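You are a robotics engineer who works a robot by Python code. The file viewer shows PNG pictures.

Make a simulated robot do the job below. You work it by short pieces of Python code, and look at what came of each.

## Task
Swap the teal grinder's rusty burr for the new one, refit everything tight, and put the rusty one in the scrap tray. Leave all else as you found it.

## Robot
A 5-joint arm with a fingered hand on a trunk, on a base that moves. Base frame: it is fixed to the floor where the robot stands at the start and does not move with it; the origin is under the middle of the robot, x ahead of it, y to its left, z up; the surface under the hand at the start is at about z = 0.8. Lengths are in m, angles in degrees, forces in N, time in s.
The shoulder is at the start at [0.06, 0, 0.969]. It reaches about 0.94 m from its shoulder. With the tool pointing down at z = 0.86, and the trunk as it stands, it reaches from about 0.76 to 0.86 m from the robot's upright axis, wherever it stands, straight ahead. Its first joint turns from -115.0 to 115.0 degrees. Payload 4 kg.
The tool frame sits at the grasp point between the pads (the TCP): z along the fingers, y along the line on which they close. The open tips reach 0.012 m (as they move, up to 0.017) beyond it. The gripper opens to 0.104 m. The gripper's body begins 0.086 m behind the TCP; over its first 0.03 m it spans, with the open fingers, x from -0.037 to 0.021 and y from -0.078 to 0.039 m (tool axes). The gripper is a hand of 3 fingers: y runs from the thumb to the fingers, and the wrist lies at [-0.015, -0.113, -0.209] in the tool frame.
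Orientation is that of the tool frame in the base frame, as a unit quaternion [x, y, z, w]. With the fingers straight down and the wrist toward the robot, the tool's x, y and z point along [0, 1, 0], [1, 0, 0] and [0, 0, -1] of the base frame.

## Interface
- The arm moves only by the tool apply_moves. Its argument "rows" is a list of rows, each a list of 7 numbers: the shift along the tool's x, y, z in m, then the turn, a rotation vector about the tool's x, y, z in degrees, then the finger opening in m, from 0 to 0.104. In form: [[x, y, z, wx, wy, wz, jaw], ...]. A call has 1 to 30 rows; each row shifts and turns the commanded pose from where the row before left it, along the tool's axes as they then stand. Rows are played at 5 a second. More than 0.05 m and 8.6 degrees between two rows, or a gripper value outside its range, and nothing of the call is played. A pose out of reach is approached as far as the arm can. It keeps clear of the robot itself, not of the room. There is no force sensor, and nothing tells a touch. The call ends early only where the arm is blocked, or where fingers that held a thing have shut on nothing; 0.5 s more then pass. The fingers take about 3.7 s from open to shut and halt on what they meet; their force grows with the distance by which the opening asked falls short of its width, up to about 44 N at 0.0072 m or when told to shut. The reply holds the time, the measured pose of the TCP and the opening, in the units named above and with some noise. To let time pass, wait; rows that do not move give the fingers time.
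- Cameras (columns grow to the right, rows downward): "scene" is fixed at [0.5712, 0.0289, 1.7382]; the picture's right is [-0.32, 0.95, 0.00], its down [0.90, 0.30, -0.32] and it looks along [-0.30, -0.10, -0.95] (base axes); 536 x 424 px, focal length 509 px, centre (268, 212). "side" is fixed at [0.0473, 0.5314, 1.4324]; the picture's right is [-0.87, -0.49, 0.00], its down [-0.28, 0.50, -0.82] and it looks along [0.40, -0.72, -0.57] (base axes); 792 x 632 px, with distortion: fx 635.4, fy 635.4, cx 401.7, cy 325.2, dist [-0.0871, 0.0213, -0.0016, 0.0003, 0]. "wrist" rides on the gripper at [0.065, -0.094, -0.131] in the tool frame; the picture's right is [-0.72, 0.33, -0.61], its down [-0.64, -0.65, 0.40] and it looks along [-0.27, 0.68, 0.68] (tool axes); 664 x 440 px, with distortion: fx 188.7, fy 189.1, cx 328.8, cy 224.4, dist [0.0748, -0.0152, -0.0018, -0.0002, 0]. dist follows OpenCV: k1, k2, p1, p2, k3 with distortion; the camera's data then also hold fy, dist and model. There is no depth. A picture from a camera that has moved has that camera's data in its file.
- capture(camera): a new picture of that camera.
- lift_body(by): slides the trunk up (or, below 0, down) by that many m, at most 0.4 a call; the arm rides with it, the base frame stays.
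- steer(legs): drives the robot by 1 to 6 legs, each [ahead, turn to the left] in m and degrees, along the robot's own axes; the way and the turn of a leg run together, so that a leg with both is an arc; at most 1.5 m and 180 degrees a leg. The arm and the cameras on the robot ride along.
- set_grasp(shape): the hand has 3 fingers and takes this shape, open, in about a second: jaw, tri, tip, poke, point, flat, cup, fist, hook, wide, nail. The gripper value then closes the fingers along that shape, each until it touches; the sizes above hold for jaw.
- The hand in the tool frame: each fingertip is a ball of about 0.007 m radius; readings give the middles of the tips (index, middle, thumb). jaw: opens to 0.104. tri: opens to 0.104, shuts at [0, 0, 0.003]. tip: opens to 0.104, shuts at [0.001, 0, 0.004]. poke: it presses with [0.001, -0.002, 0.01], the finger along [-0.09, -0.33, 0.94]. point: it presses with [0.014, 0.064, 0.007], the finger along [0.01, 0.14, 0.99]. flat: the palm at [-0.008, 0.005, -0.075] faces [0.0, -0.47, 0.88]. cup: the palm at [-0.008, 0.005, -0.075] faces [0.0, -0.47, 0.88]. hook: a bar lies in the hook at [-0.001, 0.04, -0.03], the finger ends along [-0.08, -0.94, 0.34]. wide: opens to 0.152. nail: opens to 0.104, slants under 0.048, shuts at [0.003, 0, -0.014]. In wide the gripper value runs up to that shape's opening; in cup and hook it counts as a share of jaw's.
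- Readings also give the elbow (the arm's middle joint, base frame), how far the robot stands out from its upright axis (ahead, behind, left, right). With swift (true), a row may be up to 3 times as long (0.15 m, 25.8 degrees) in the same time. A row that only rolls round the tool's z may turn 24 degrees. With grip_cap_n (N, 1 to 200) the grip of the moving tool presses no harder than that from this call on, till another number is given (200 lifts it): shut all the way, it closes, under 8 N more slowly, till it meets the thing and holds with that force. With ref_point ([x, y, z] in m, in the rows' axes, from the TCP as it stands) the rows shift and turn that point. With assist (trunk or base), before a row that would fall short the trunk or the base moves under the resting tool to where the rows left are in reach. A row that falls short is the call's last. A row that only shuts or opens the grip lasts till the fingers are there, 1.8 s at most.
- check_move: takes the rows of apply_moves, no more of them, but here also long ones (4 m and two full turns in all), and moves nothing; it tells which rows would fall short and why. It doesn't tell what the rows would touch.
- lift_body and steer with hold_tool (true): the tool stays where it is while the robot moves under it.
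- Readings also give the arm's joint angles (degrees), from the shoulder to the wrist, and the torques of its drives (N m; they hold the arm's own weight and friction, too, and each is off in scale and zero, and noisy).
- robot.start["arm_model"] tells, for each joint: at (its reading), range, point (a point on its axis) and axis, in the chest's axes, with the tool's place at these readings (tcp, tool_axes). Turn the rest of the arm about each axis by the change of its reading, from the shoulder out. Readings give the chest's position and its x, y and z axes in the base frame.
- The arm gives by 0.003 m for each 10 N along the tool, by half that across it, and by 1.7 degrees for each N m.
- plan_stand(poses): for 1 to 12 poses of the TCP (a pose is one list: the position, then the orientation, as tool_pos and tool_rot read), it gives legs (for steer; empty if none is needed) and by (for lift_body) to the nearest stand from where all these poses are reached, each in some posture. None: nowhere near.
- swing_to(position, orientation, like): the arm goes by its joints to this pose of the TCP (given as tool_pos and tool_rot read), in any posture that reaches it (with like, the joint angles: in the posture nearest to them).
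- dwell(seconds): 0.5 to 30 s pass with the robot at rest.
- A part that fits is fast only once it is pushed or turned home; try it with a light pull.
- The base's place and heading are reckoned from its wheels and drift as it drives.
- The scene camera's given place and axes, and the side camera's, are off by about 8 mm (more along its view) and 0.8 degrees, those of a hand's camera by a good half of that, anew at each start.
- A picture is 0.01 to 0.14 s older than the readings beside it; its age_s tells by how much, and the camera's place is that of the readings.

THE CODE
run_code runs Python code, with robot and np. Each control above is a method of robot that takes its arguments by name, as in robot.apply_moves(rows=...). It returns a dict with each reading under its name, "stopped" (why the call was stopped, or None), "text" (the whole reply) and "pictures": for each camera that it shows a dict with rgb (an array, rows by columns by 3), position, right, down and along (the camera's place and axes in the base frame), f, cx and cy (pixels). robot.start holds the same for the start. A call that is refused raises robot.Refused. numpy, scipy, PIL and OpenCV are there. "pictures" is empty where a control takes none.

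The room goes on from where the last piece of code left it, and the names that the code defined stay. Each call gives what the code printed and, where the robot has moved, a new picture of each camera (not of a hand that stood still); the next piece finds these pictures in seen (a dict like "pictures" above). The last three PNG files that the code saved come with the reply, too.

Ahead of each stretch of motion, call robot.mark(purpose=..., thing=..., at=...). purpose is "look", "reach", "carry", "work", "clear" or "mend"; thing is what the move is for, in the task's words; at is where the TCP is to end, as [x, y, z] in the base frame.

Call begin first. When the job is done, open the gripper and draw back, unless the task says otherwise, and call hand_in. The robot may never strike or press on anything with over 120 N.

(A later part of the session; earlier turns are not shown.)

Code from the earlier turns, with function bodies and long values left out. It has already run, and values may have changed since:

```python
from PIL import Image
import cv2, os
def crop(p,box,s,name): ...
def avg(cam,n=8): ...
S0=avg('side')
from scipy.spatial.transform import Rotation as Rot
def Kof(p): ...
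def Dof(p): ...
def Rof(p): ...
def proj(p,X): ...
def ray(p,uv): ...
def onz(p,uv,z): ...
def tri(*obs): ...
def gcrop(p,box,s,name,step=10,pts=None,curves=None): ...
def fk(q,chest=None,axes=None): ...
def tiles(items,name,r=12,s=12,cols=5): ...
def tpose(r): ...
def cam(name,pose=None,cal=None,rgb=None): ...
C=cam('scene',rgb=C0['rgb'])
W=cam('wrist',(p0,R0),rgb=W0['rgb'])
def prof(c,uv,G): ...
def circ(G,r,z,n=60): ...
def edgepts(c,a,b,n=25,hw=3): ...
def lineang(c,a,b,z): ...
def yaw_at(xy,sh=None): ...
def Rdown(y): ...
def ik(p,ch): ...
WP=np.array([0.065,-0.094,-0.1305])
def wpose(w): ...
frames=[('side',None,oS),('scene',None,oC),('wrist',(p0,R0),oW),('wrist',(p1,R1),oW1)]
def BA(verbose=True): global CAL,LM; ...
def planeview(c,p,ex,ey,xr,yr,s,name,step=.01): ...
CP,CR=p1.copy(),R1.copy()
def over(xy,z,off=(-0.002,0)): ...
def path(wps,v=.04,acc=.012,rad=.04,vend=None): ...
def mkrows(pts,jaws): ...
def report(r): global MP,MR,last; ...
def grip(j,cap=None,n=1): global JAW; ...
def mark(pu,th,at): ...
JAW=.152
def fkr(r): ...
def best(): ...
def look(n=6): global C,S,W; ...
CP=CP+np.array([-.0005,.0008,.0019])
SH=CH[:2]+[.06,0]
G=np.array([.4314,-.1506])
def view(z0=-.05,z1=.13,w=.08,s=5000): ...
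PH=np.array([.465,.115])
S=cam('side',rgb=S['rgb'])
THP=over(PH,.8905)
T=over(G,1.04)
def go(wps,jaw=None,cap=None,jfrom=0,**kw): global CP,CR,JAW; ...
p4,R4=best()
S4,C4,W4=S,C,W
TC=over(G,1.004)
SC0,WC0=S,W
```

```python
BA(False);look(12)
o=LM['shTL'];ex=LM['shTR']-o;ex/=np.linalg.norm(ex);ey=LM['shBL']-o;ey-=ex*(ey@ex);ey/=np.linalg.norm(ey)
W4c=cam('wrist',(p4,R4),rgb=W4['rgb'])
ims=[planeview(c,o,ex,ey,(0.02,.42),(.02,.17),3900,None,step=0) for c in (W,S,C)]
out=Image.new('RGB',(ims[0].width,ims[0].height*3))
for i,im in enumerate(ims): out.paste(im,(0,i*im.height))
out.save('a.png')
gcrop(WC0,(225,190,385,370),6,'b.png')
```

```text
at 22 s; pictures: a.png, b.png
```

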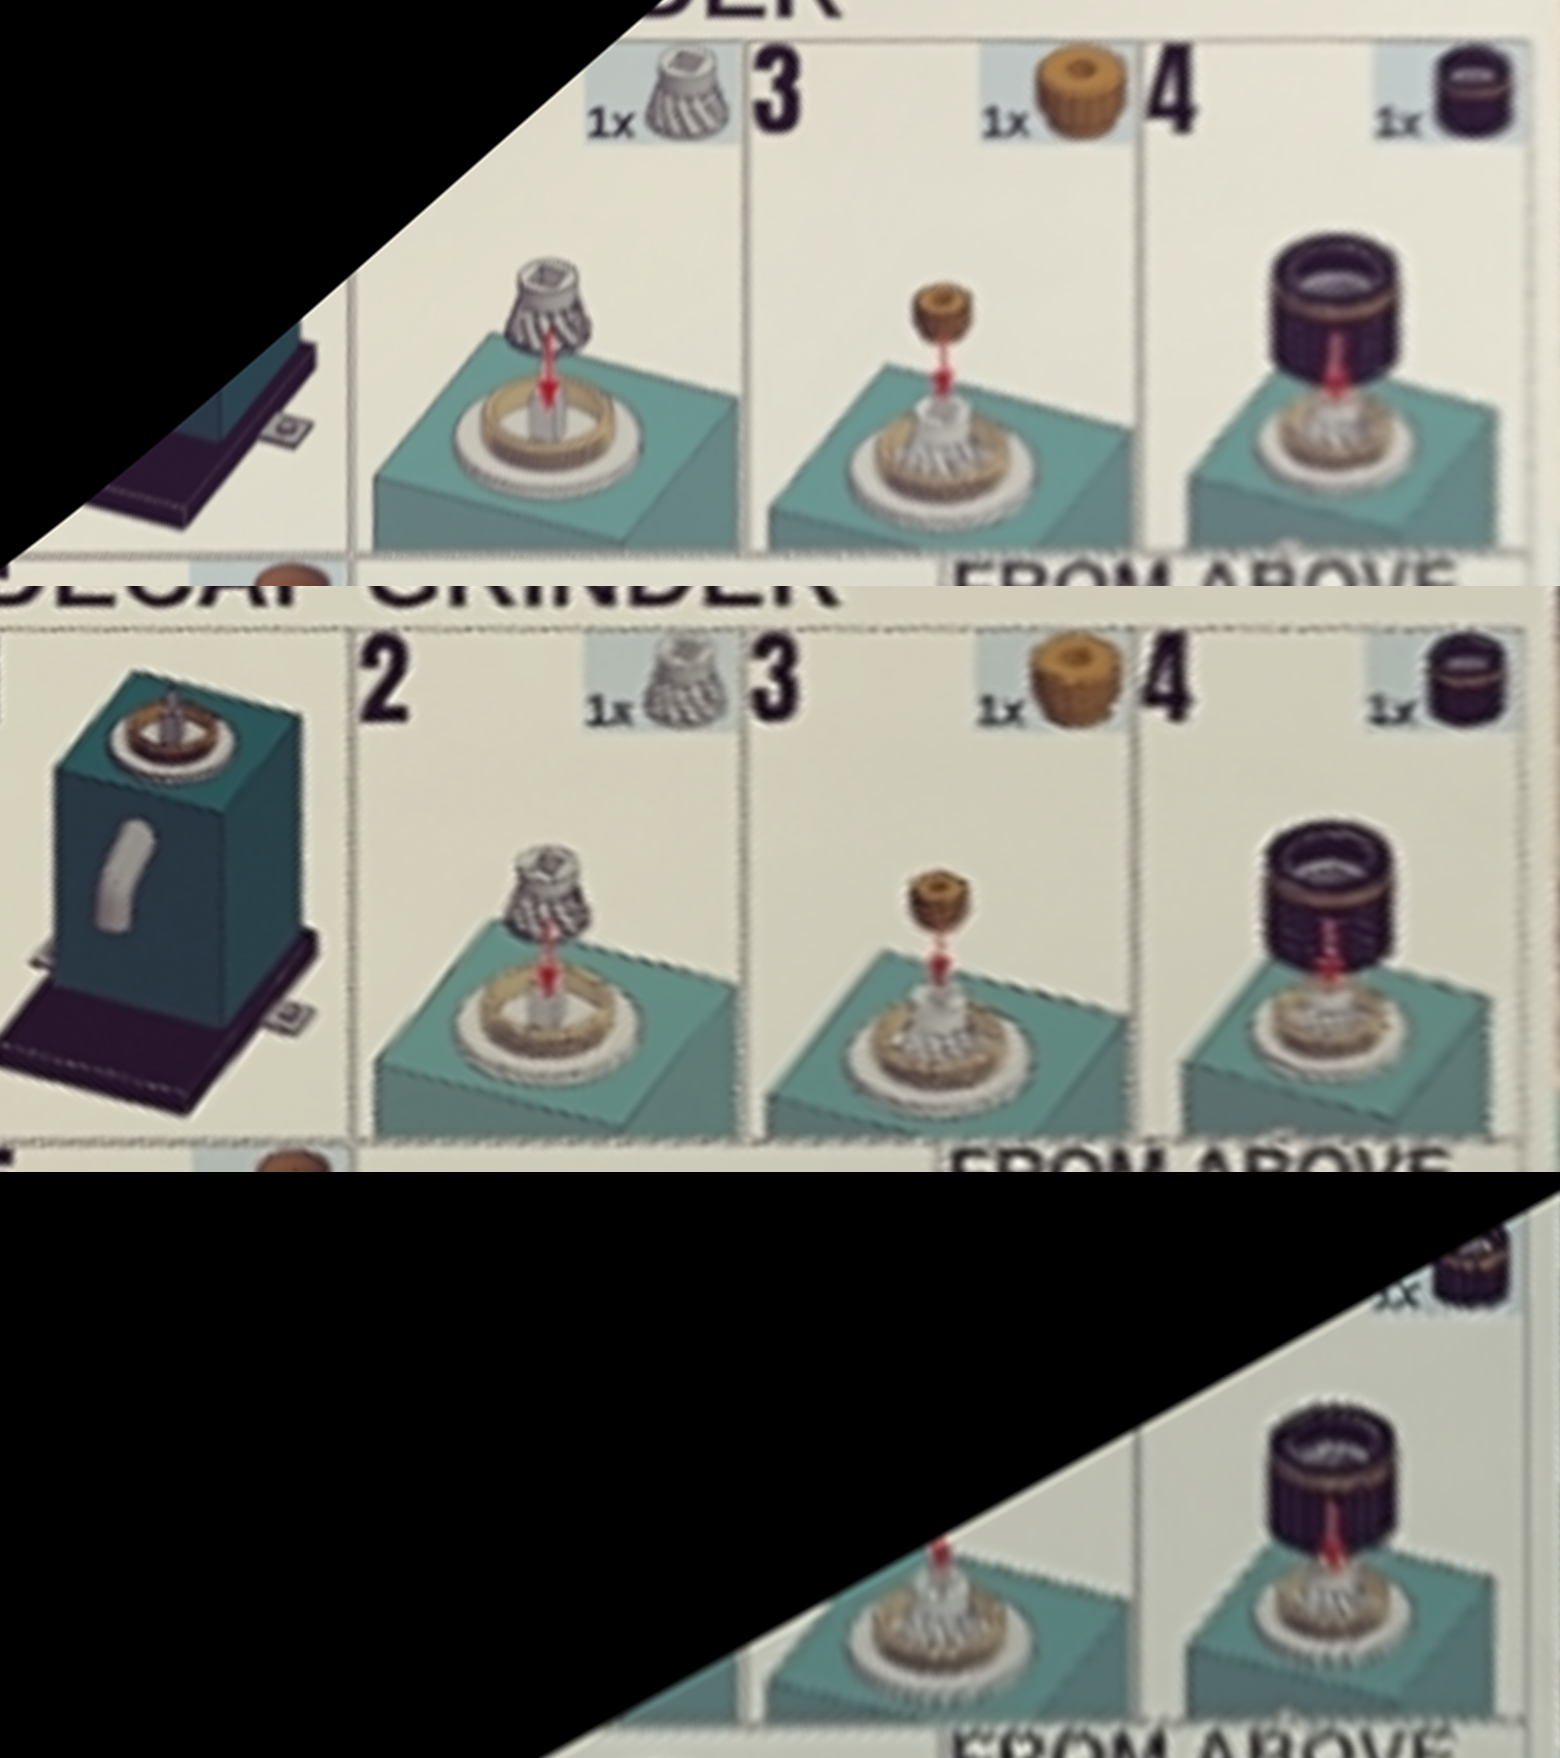

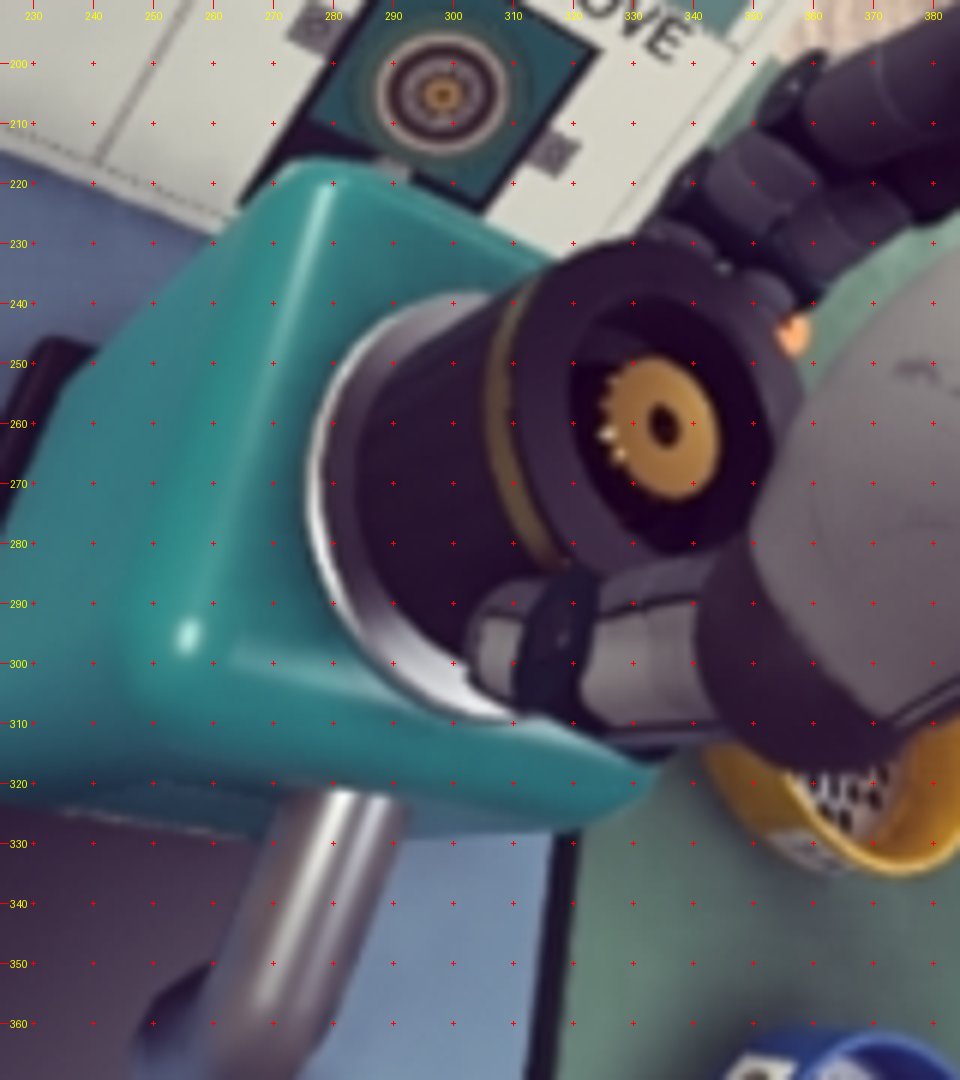

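```python
mark('work',"teal grinder's collar",TC+[0,0,.014])
grip(0.0,cap=45,n=1)
go([TC+[0,0,.014]],v=.002)
view(z0=-.04,z1=.07,w=.06,s=7000)
```

```text
t 22.5 cmd [ 0.432  -0.1487  1.013 ] cam-cmd [-1.2 -6.  -2. ] tp-cmd [ 0.2 -3.9 -3.1] rot [-0.17 -0.15  0.22] w 0.0332 tq [ -2.28 -17.8  -12.08  -1.65   0.21] trunk -0.482 
[[0.0229, 0.0247, 0.0034], [-0.0111, 0.0289, 0.0042], [-0.0101, -0.0314, 0.0012]]
t 23.5 cmd [ 0.432  -0.1487  1.018 ] cam-cmd [ 0.9  0.3 -7.1] tp-cmd [ 0.5 -0.1 -7.1] rot [-0.27  0.08 -0.23] w 0.0331 tq [ -5.24 -22.29 -14.89  -1.92   0.52] trunk -0.482 
  fk-cmd [ 0.3  1.8 -6.7] [[0.0025, 0.0294, 0.0037], [-0.0121, 0.029, 0.004], [-0.0091, -0.0338, 0.002]]
at 24 s; pictures: scene, wrist, side, a.png, b.png
```

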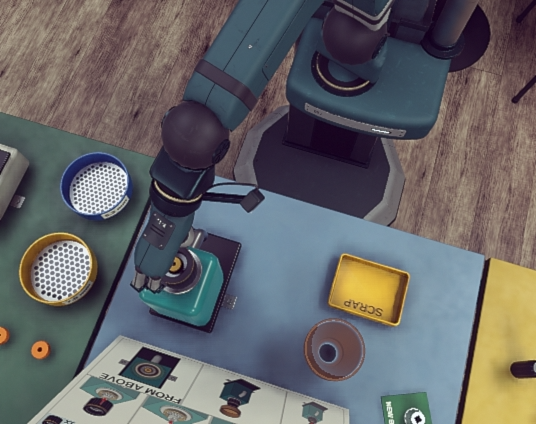

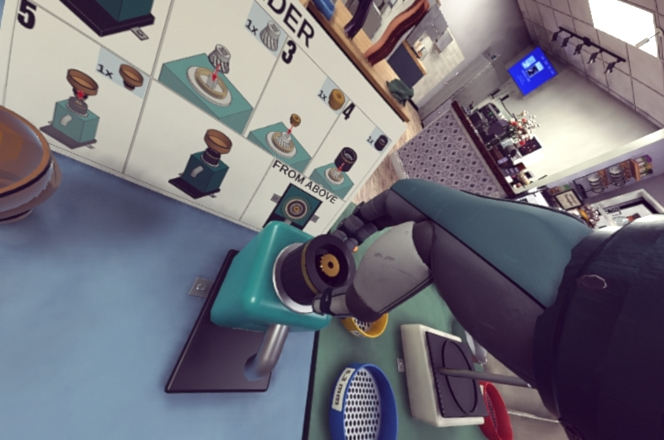

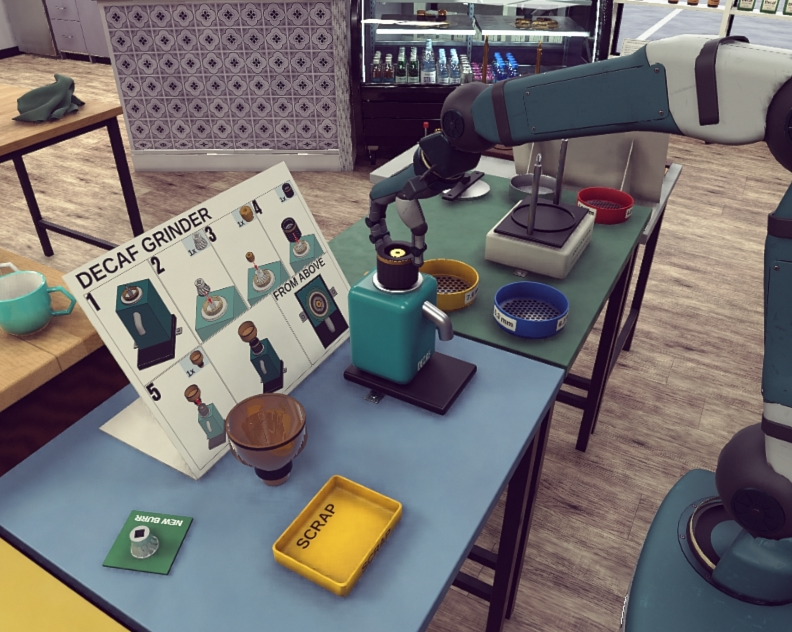

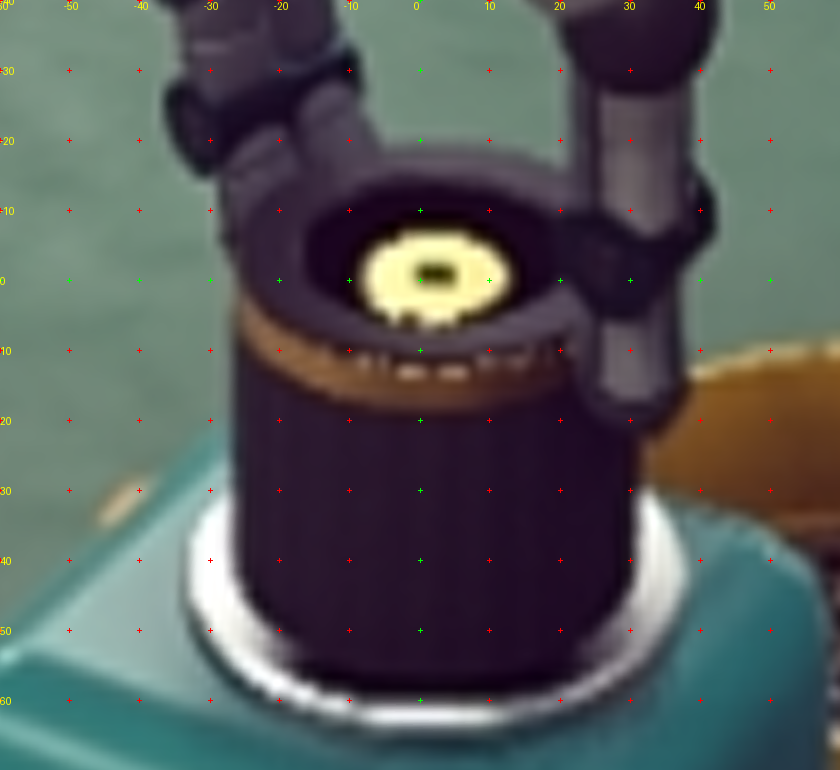

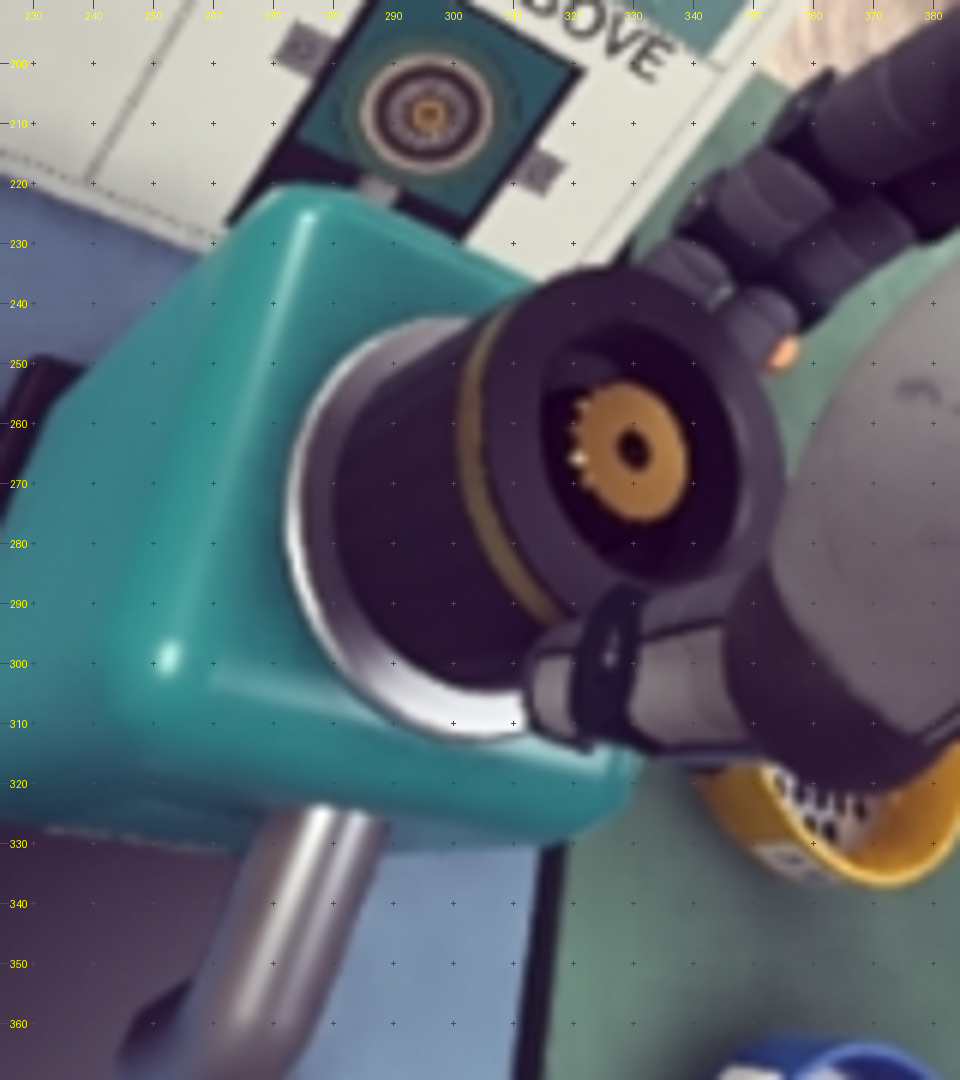

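```python
def unwrap(c,G,r,z0,z1,a0=-80,a1=80,s=6):
    az=np.degrees(np.arctan2(*(c['position'][:2]-G)[::-1]))
    A,Z=np.meshgrid(np.radians(az+np.arange(a0,a1,1/s)),np.arange(z1,z0,-.0002))
    uv=proj(c,np.c_[(G[0]+r*np.cos(A)).ravel(),(G[1]+r*np.sin(A)).ravel(),Z.ravel()]).reshape(*A.shape,2).astype('f4')
    return cv2.remap(c['rgb'],uv[...,0],uv[...,1],cv2.INTER_CUBIC)
U=[unwrap(cam('side',rgb=c['rgb']),G,.029,.972,1.018) for c in (S4,SC0,S)]
Image.fromarray(np.clip((np.vstack(U).astype(float)-10)*3.5,0,255).astype('u1')).save('a.png')
WT=np.array([-.0153,-.1135,-.209]);AT=np.array([0,.6018,.7986]);OFF=np.array([-.002,0,.0035])
from scipy.optimize import brentq
def tw(xy,z,psi,slope=0,off=None):
    """pose with the pinch centre at (xy,z-.0035), closing line turned psi from the plain downward pose"""
    off=OFF if off is None else np.array(off)
    y0=yaw_at(over(xy,z,off[:2]));c=np.array([xy[0],xy[1],z-off[2]])
    def pose(t):
        R=Rdown(y0+psi)@Rot.from_euler('x',slope,degrees=True).as_matrix()@Rot.from_euler('y',t,degrees=True).as_matrix();return c-R@off,R
    def f(t):
        p,R=pose(t);w=(p+R@WT)[:2]-SH;a=R@AT;return w[0]*a[1]-w[1]*a[0]
    t=brentq(f,-75,75);return pose(t)
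def prow(poses,jaws):
    p,R=CP.copy(),CR.copy();rows=[]
    for (q,Rn),j in zip(poses,jaws):
        rows.append([float(x) for x in (*(R.T@(q-p)),*np.degrees(Rot.from_matrix(R.T@Rn).as_rotvec()),j)]);p,R=q,Rn
    return rows,p,R
def play(poses,jaw=None,cap=None):
    global CP,CR,JAW
    j=JAW if jaw is None else jaw
    js=list(j) if np.ndim(j) else [j]*len(poses)
    rows,p,R=prow(poses,js)
    t=robot.check_move(rows=rows)['text'];assert 'every row' in t,t
    r=robot.apply_moves(rows=rows,**({'grip_cap_n':cap} if cap else {}));CP,CR,JAW=p,R,js[-1];report(r);print('  fk-cmd',np.round((fkr(r)[0]-CP)*1000,1),r['fingertips']);return r
for sl in (0,10):
  for psi in (-45,-35,-25,25,35,45):
    p,R=tw(G,1.002,psi,sl);print(sl,psi,'tilt',np.degrees(np.arcsin(R[2,0])).round(1),'wrist',p+R@WT,'cam',p+R@WP,robot.check_move(rows=prow([(p,R)],[.07])[0])['text'].split('\n')[0])
```

```text
0 -45 tilt 43.2 wrist [ 0.2415 -0.1202  1.1442] cam [ 0.3504 -0.0865  1.142 ] would fall short: row 1 (row 1: the arm can't take that pose from this posture; short by 0.013 m and 50.0 degrees; another posture of the arm reaches the last pose; with assist the robot looks for a place from which the rows are in reach)
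0 -35 tilt 28.9 wrist [ 0.2718 -0.1289  1.1781] cam [ 0.3699 -0.0792  1.1482] every row is in reach
0 -25 tilt 18.8 wrist [ 0.293  -0.1328  1.1953] cam [ 0.3763 -0.0718  1.147 ] every row is in reach
0 25 tilt -18.5 wrist [ 0.312  -0.1101  1.2042] cam [ 0.3251 -0.0569  1.1043] every row is in reach
0 35 tilt -28.1 wrist [ 0.297  -0.0996  1.1923] cam [ 0.3057 -0.0614  1.0852] every row is in reach
0 45 tilt -41.0 wrist [ 0.2714 -0.0869  1.1675] cam [ 0.2847 -0.07    1.0556] would fall short: row 1 (row 1: the arm can't take that pose from this posture; short by 0.013 m and 43.0 degrees; another posture of the arm reaches the last pose; with assist the robot looks for a place from which the rows are in reach)
10 -45 tilt 32.3 wrist [ 0.2815 -0.1351  1.1869] cam [ 0.3864 -0.0987  1.1615] every row is in reach
10 -35 tilt 21.5 wrist [ 0.3111 -0.1432  1.2075] cam [ 0.401  -0.0901  1.1619] every row is in reach
10 -25 tilt 14.0 wrist [ 0.3309 -0.1462  1.2178] cam [ 0.404  -0.0815  1.159 ] every row is in reach
10 25 tilt -13.8 wrist [ 0.3518 -0.1216  1.2244] cam [ 0.3471 -0.0628  1.1269] every row is in reach
10 35 tilt -20.9 wrist [ 0.3392 -0.1112  1.218 ] cam [ 0.327  -0.0665  1.1138] every row is in reach
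10 45 tilt -30.7 wrist [ 0.3161 -0.0986  1.2039] cam [ 0.3036 -0.0735  1.0934] every row is in reach
at 24 s; pictures: scene, wrist, side, a.png
```

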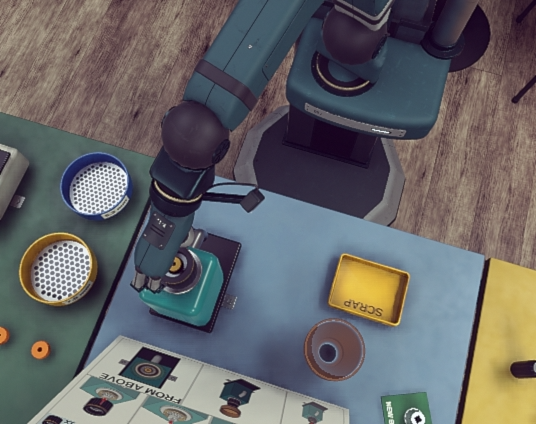

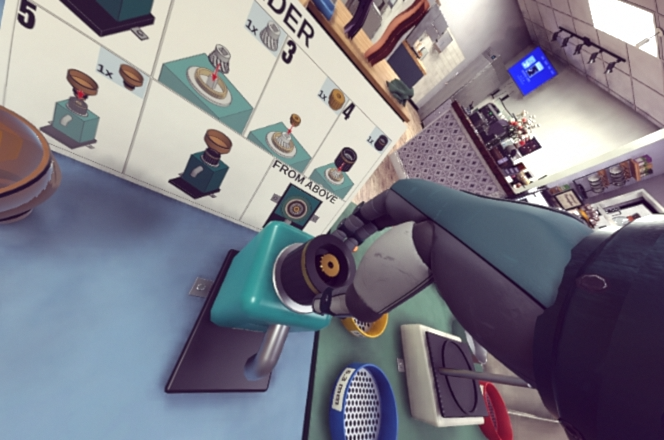

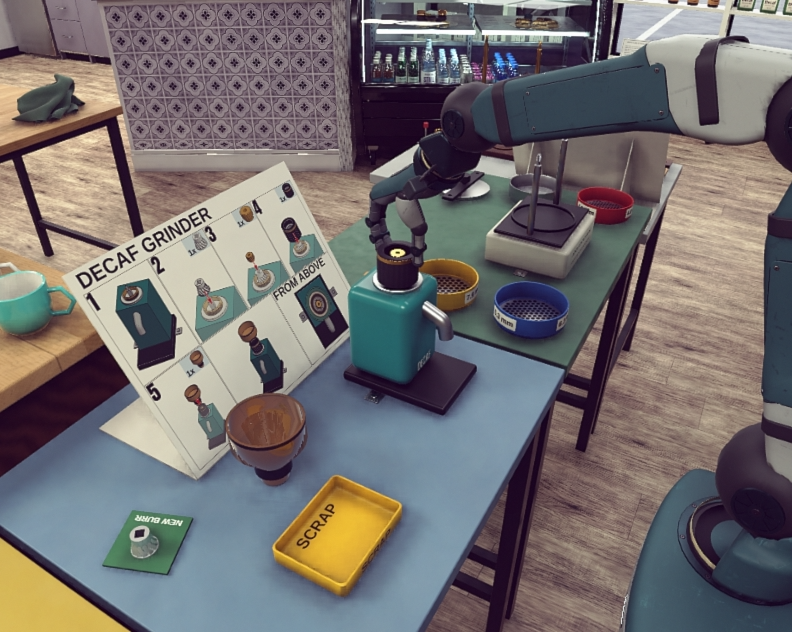

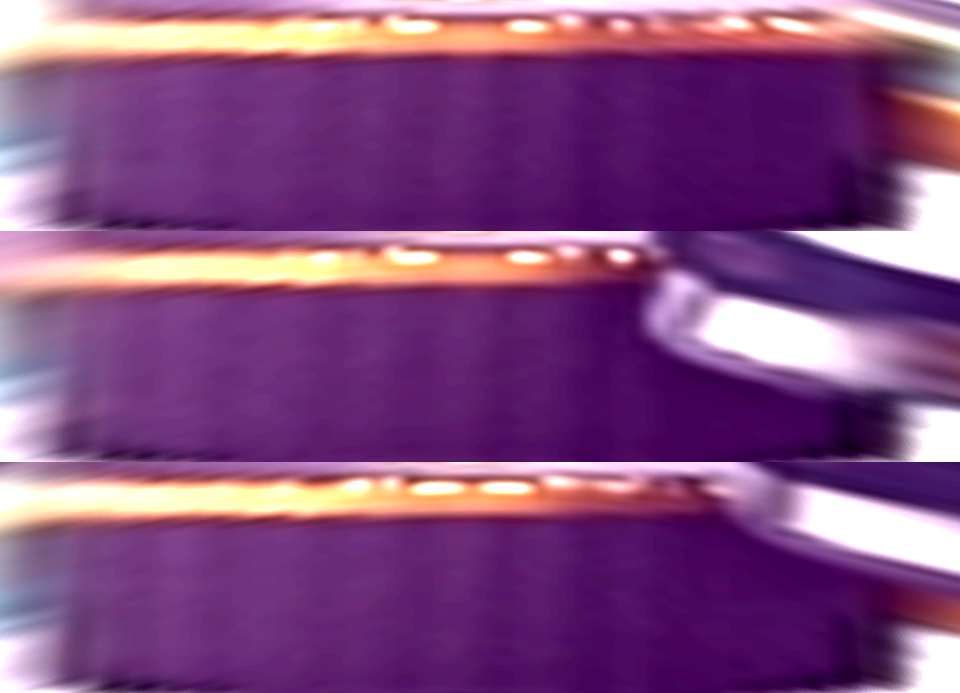

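```python
def ease(n): 
    t=np.linspace(0,1,n+1)[1:];return t-.06*np.sin(2*np.pi*t)
def arc(z0,z1,a0,a1,s0,s1,xy=None,off=None):
    xy=G if xy is None else xy
    for n in range(2,31):
        ps=[tw(xy,z0+(z1-z0)*t,a0+(a1-a0)*t,s0+(s1-s0)*t,off) for t in ease(n)]
        rows=np.array(prow(ps,[0]*n)[0])
        if np.linalg.norm(rows[:,3:6],axis=1).max()<8.3: return ps
mark('mend',"teal grinder's collar",tw(G,1.002,-30,6)[0])
go([over(G,1.009)],v=.005);grip(.072,cap=35)
play(arc(1.009,1.002,0,-30,0,6))
look();Sa=S
mark('work',"teal grinder's collar",tw(G,1.002,30,6)[0])
grip(.045)
play(arc(1.002,1.0025,-30,30,6,6))
view(z0=-.04,z1=.07,w=.06,s=7000)
def ucmp(L,name='c.png',r=.029,z0=.966,z1=1.026,gain=3):
    U=[unwrap(cam('side',rgb=c['rgb']),G,r,z0,z1) for c in L]
    Image.fromarray(np.clip((np.vstack(U).astype(float)-10)*gain,0,255).astype('u1')).save(name)
ucmp([S4,Sa,S])
```

```text
t 24.3 cmd [ 0.432  -0.1487  1.009 ] cam-cmd [ 1.1 -0.7  2.8] tp-cmd [0.2 0.2 0.6] rot [-0.67 -0.08 -0.31] w 0.0351 tq [ -3.71 -13.01  -8.29  -0.75   0.37] trunk -0.482 
  fk-cmd [1.1 0.6 0.3] [[0.0025, 0.0294, 0.0037], [-0.0121, 0.029, 0.004], [-0.0091, -0.0338, 0.002]]
t 25.6 cmd [ 0.432  -0.1487  1.009 ] cam-cmd [-0.2 -0.4  1.2] tp-cmd [ 0.2 -0.5  0.4] rot [-0.18 -0.08 -0.17] w 0.0714 tq [  0.08 -12.06  -7.49  -0.45   0.03] trunk -0.482 
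[[0.0057, 0.0432, 0.0039], [-0.0114, 0.0426, 0.0039], [-0.0009, -0.0449, 0.0036]]
t 27.3 cmd [ 0.4322 -0.1505  1.0025] cam-cmd [-0.2 -0.1  0.4] tp-cmd [ 1.1 -0.7 -0.3] rot [-0.05 -0.06 -0.2 ] w 0.07 tq [ -0.34 -12.5   -7.18  -0.43  -0.04] trunk -0.482 
  fk-cmd [ 0.2 -0.2 -1. ] [[0.0057, 0.0432, 0.0039], [-0.0114, 0.0426, 0.0039], [0.0004, -0.0448, 0.0024]]
t 28.6 cmd [ 0.4322 -0.1505  1.0025] cam-cmd [-0.6  0.4 -0.5] tp-cmd [ 1.1  0.7 -0.3] rot [-0.19 -0.02 -0.24] w 0.0438 tq [  2.52 -11.64  -8.24  -0.89  -0.01] trunk -0.482 
[[0.007, 0.0318, 0.004], [-0.0111, 0.0324, 0.0047], [0.0008, -0.0343, 0.0033]]
t 31.5 cmd [ 0.431  -0.1475  1.0016] cam-cmd [0.2 1.9 1.1] tp-cmd [0.2 2.3 1.9] rot [-0.24  0.11 -0.01] w 0.0499 tq [  1.24 -11.05  -7.43  -0.48  -0.09] trunk -0.482 
  fk-cmd [0.8 2.1 0. ] [[0.0064, 0.0324, 0.0044], [-0.0111, 0.0324, 0.0047], [0.0012, -0.036, 0.0035]]
at 32 s; pictures: scene, wrist, side, a.png, b.png, c.png
```

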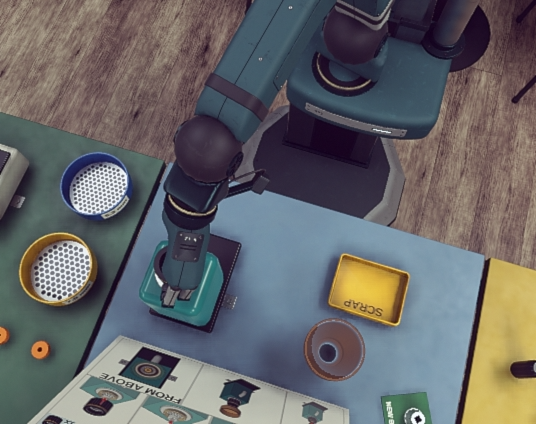

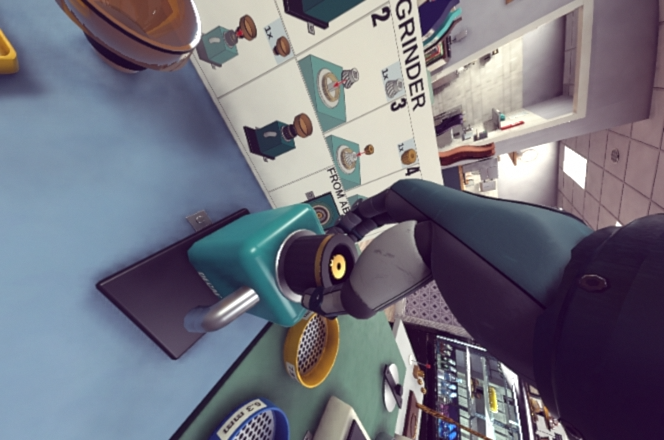

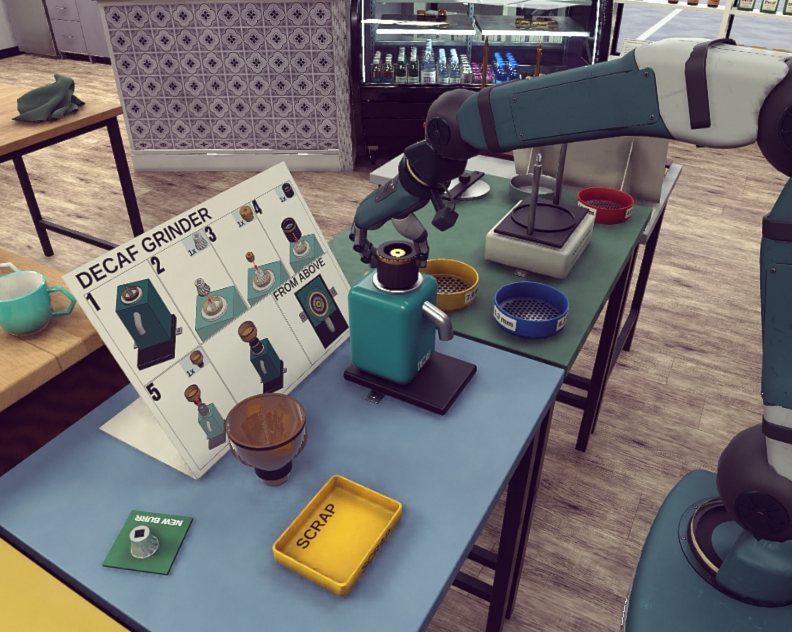

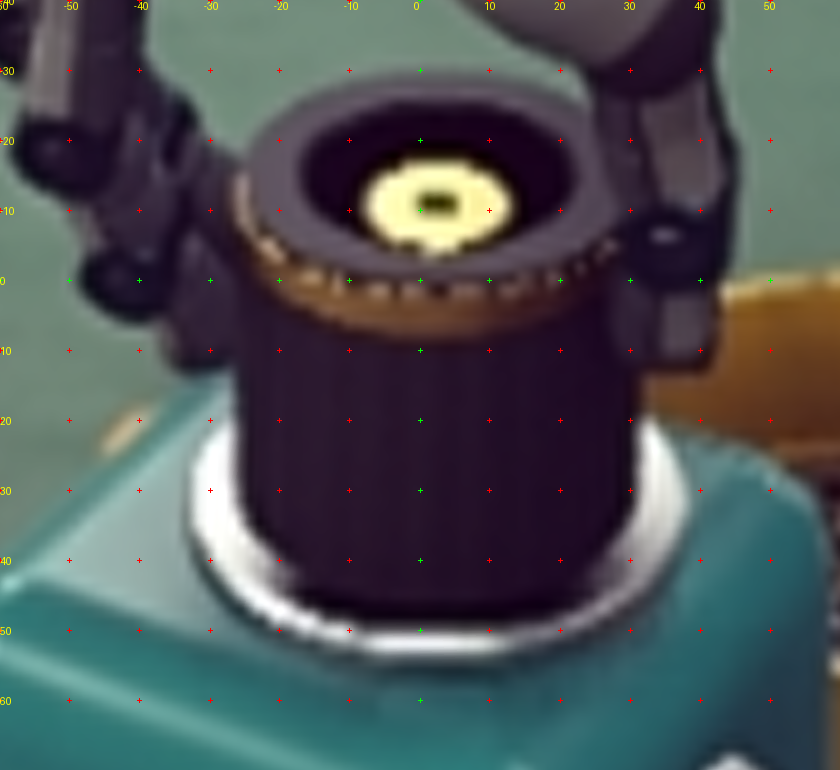

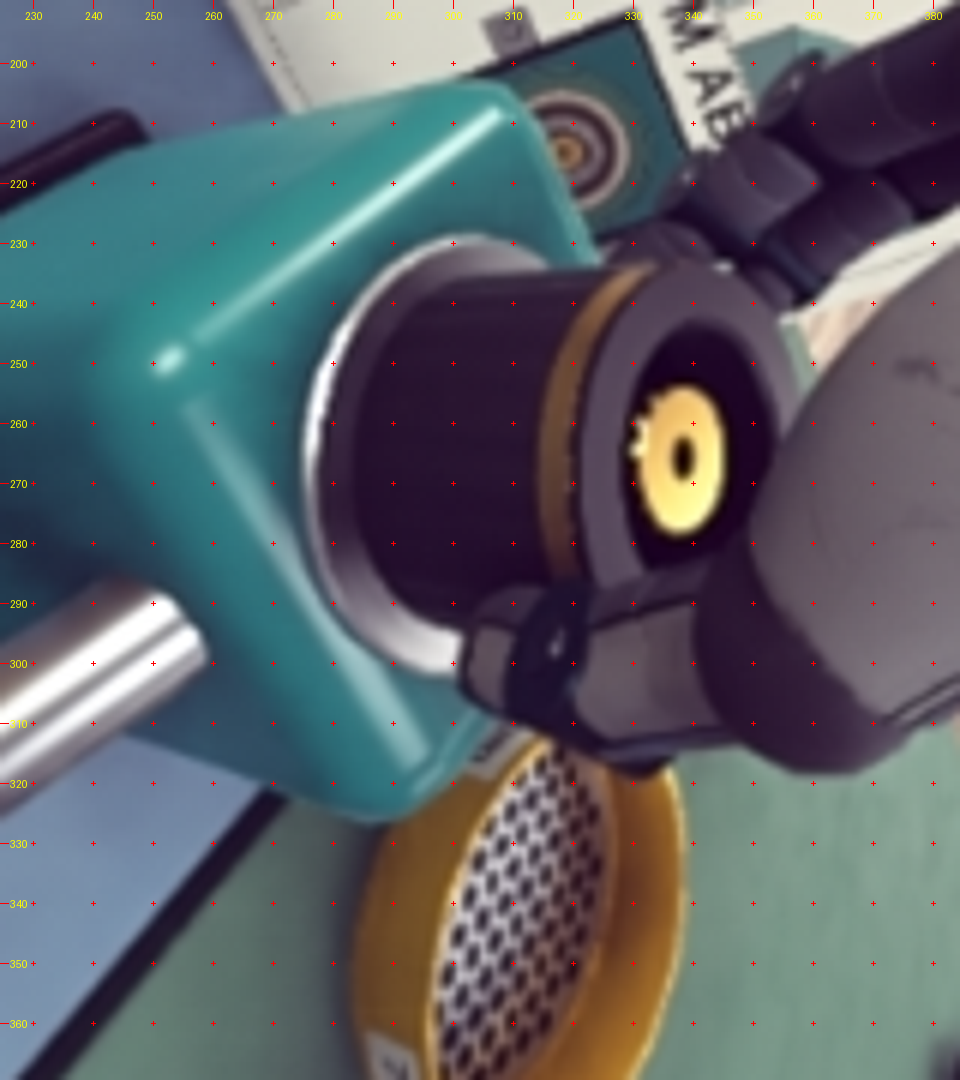

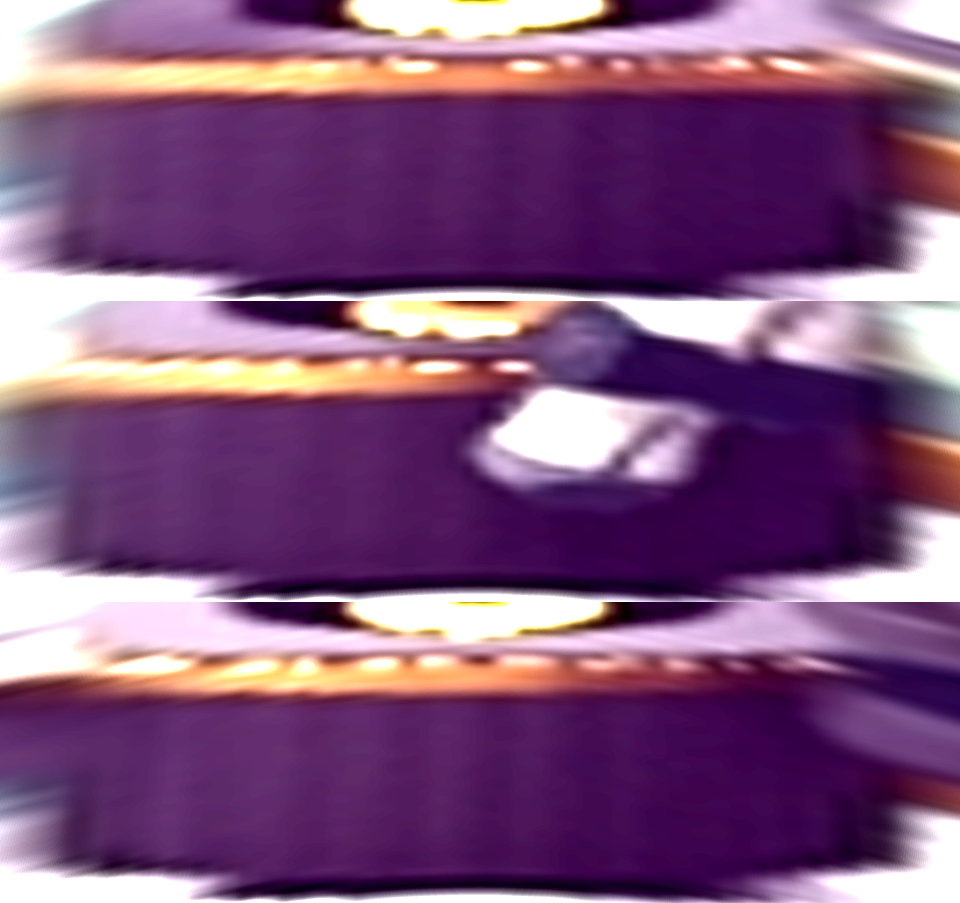

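```python
def ringz(c,a0=-45,a1=-5,z0=1.0,z1=1.04,show=False):
    U=unwrap(cam('side',rgb=c['rgb']),G,.029,z0,z1,a0,a1,2).astype(float);v=(U[...,0]+U[...,1]-2*U[...,2]).mean(1);z=np.arange(z1,z0,-.0002)
    g=(U[...,0]+U[...,1]).mean(1);i=np.argmax(v);lo=g[i+25:i+35].mean();th=(g[i]+lo)/2;k=i+np.argmax(g[i:]<th)
    return round(1000*(z[k]+.0002*(th-g[k])/(g[k-1]-g[k])),2)
for c in (S0,S4,SC0,Sa,S): print(ringz(c,z0=.99),ringz(c,-5,25,z0=.99))
```

```text
1007.72 1007.86
1007.72 1021.41
1007.73 1021.39
1007.81 1019.12
1008.17 1021.4
at 32 s; pictures: none, as the robot has not moved
```

```python
mark('work',"teal grinder's collar",tw(G,1.0075,30,6)[0])
play([tw(G,z,30,6) for z in (1.005,1.0075)]);look();print(ringz(S,z0=.99))
```

```text
t 32.4 cmd [ 0.431  -0.1475  1.0066] cam-cmd [-0.6  1.8 -2.6] tp-cmd [-0.2  1.1 -3.1] rot [-0.09  0.13  0.  ] w 0.0468 tq [  1.18 -16.43 -10.88  -1.31  -0.18] trunk -0.482 
  fk-cmd [-0.7  1.6 -2.8] [[0.0064, 0.0324, 0.0044], [-0.0108, 0.0338, 0.0047], [0.0004, -0.0337, 0.0031]]
1008.18
at 32 s; pictures: scene, wrist, side
```

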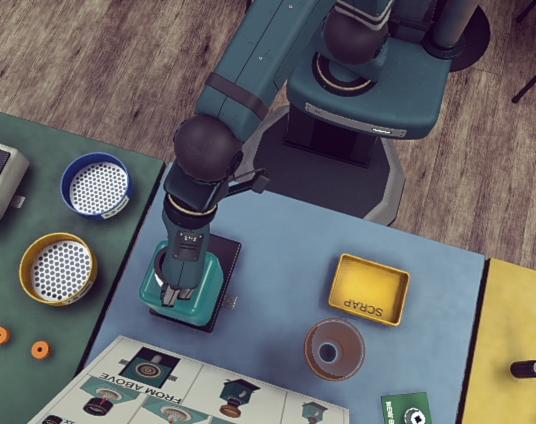

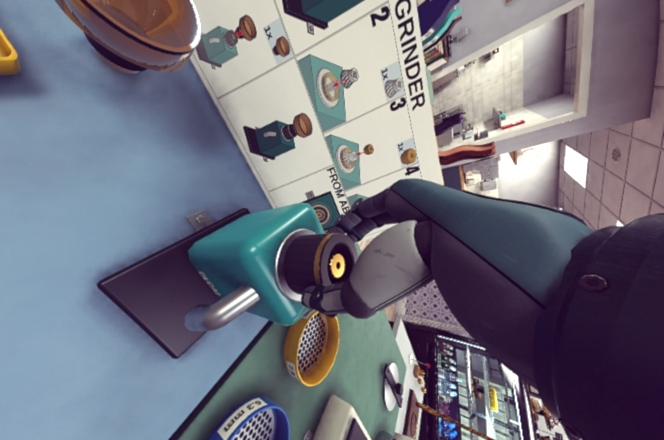

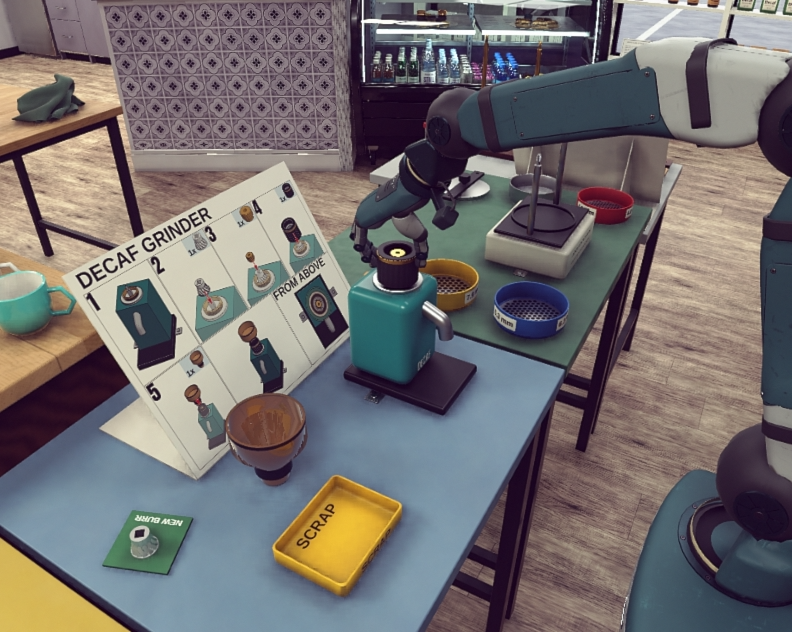

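```python
ST=dict(z=1.0075,a=30,s=6)
def twist(z,a,s,jaw=None,cap=None,off=None):
    ps=arc(ST['z'],z,ST['a'],a,ST['s'],s,off=off);r=play(ps,jaw,cap);ST.update(z=z,a=a,s=s);return r
def sidepic(n=5): return cam('side',rgb=avg('side',n)['rgb'])
HZ=[1008.18]
def unscrew_collar():
    z=1.002+(HZ[-1]-1007.72)/1000
    mark('work',"teal grinder's collar",tw(G,z+.003,38,10)[0])
    grip(.072);twist(z,-38,10);grip(.045);twist(z+.003,38,10)
    HZ.append(ringz(sidepic(),z0=.99));print('RING',HZ)
    return HZ[-1]-HZ[-2]>1.0 or HZ[-1]-HZ[-2]<.15 or last['stopped']
for i in range(2):
    if unscrew_collar(): break
view(z0=-.04,z1=.07,w=.06,s=7000)
```

```text
t 33.6 cmd [ 0.431  -0.1475  1.0066] cam-cmd [ 1.1 -0.1  0.5] tp-cmd [-0.2 -1.   1.1] rot [-0.15  0.06 -0.01] w 0.0704 tq [  0.07 -12.57  -7.39  -0.45   0.04] trunk -0.482 
[[0.0062, 0.0426, 0.0047], [-0.0109, 0.0434, 0.0045], [0.0002, -0.0448, 0.0031]]
t 36.9 cmd [ 0.4321 -0.151   1.0029] cam-cmd [0.2 0.2 0.8] tp-cmd [ 0.5  0.1 -0.1] rot [ 0.04 -0.06  0.15] w 0.0711 tq [  0.51 -11.49  -7.66  -0.45   0.01] trunk -0.482 
  fk-cmd [ 0.3  0.6 -0.1] [[0.0062, 0.0426, 0.0047], [-0.0109, 0.0434, 0.0045], [-0.0003, -0.0439, 0.0027]]
t 38.2 cmd [ 0.4321 -0.151   1.0029] cam-cmd [ 0.1 -1.1 -1.2] tp-cmd [ 0.9 -0.4 -0.2] rot [-0.18 -0.06 -0.16] w 0.0453 tq [  2.62 -12.56  -7.52  -0.72   0.05] trunk -0.482 
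[[0.0076, 0.0307, 0.004], [-0.0116, 0.0321, 0.0028], [0.0003, -0.0347, 0.0034]]
t 41.9 cmd [ 0.4307 -0.1474  1.0043] cam-cmd [-0.7  3.3  0.9] tp-cmd [ 1.4  3.2 -0.4] rot [-0.24  0.11  0.28] w 0.0452 tq [ -0.2  -12.57  -8.36  -0.55  -0.14] trunk -0.482 
  fk-cmd [ 0.8  2.7 -0.4] [[0.006, 0.0311, 0.0043], [-0.0114, 0.0315, 0.0046], [0.0004, -0.0351, 0.003]]
RING [1008.18, np.float64(1008.57)]
t 43.1 cmd [ 0.4307 -0.1474  1.0043] cam-cmd [-1.5  0.5 -0.5] tp-cmd [-0.4  0.8 -1.4] rot [0.03 0.33 0.11] w 0.0735 tq [  0.03 -12.68  -7.53  -0.39   0.02] trunk -0.482 
[[0.0061, 0.0439, 0.0045], [-0.0109, 0.0443, 0.0033], [0.0005, -0.0441, 0.0025]]
t 46.8 cmd [ 0.4321 -0.151   1.0033] cam-cmd [-0.1  0.1  0. ] tp-cmd [ 0.7  1.  -0.1] rot [ 0.17 -0.24 -0.08] w 0.0735 tq [  0.66 -11.6   -7.71  -0.49  -0.01] trunk -0.482 
  fk-cmd [ 0.6  1.4 -1. ] [[0.0061, 0.0439, 0.0045], [-0.0109, 0.0443, 0.0033], [0.0003, -0.0439, 0.003]]
t 47.9 cmd [ 0.4321 -0.151   1.0033] cam-cmd [-2.   0.7 -1.1] tp-cmd [-0.7  0.3  0.4] rot [-0.02 -0.22 -0.25] w 0.0458 tq [  2.38 -11.52  -8.33  -0.84   0.02] trunk -0.482 
[[0.006, 0.0313, 0.004], [-0.011, 0.033, 0.0035], [-0.0001, -0.0342, 0.0035]]
t 51.6 cmd [ 0.4307 -0.1474  1.0047] cam-cmd [ 0.4  2.3 -0. ] tp-cmd [ 0.8  0.9 -0.5] rot [-0.41 -0.08  0.03] w 0.0443 tq [ -4.02 -11.83  -7.21  -0.1    0.09] trunk -0.482 
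  fk-cmd [ 1.   2.4 -0.1] [[0.0054, 0.0317, 0.0044], [-0.0113, 0.0322, 0.0037], [0.0003, -0.0356, 0.0036]]
RING [1008.18, np.float64(1008.57), np.float64(1009.0)]
at 52 s; pictures: scene, wrist, side, a.png, b.png
```

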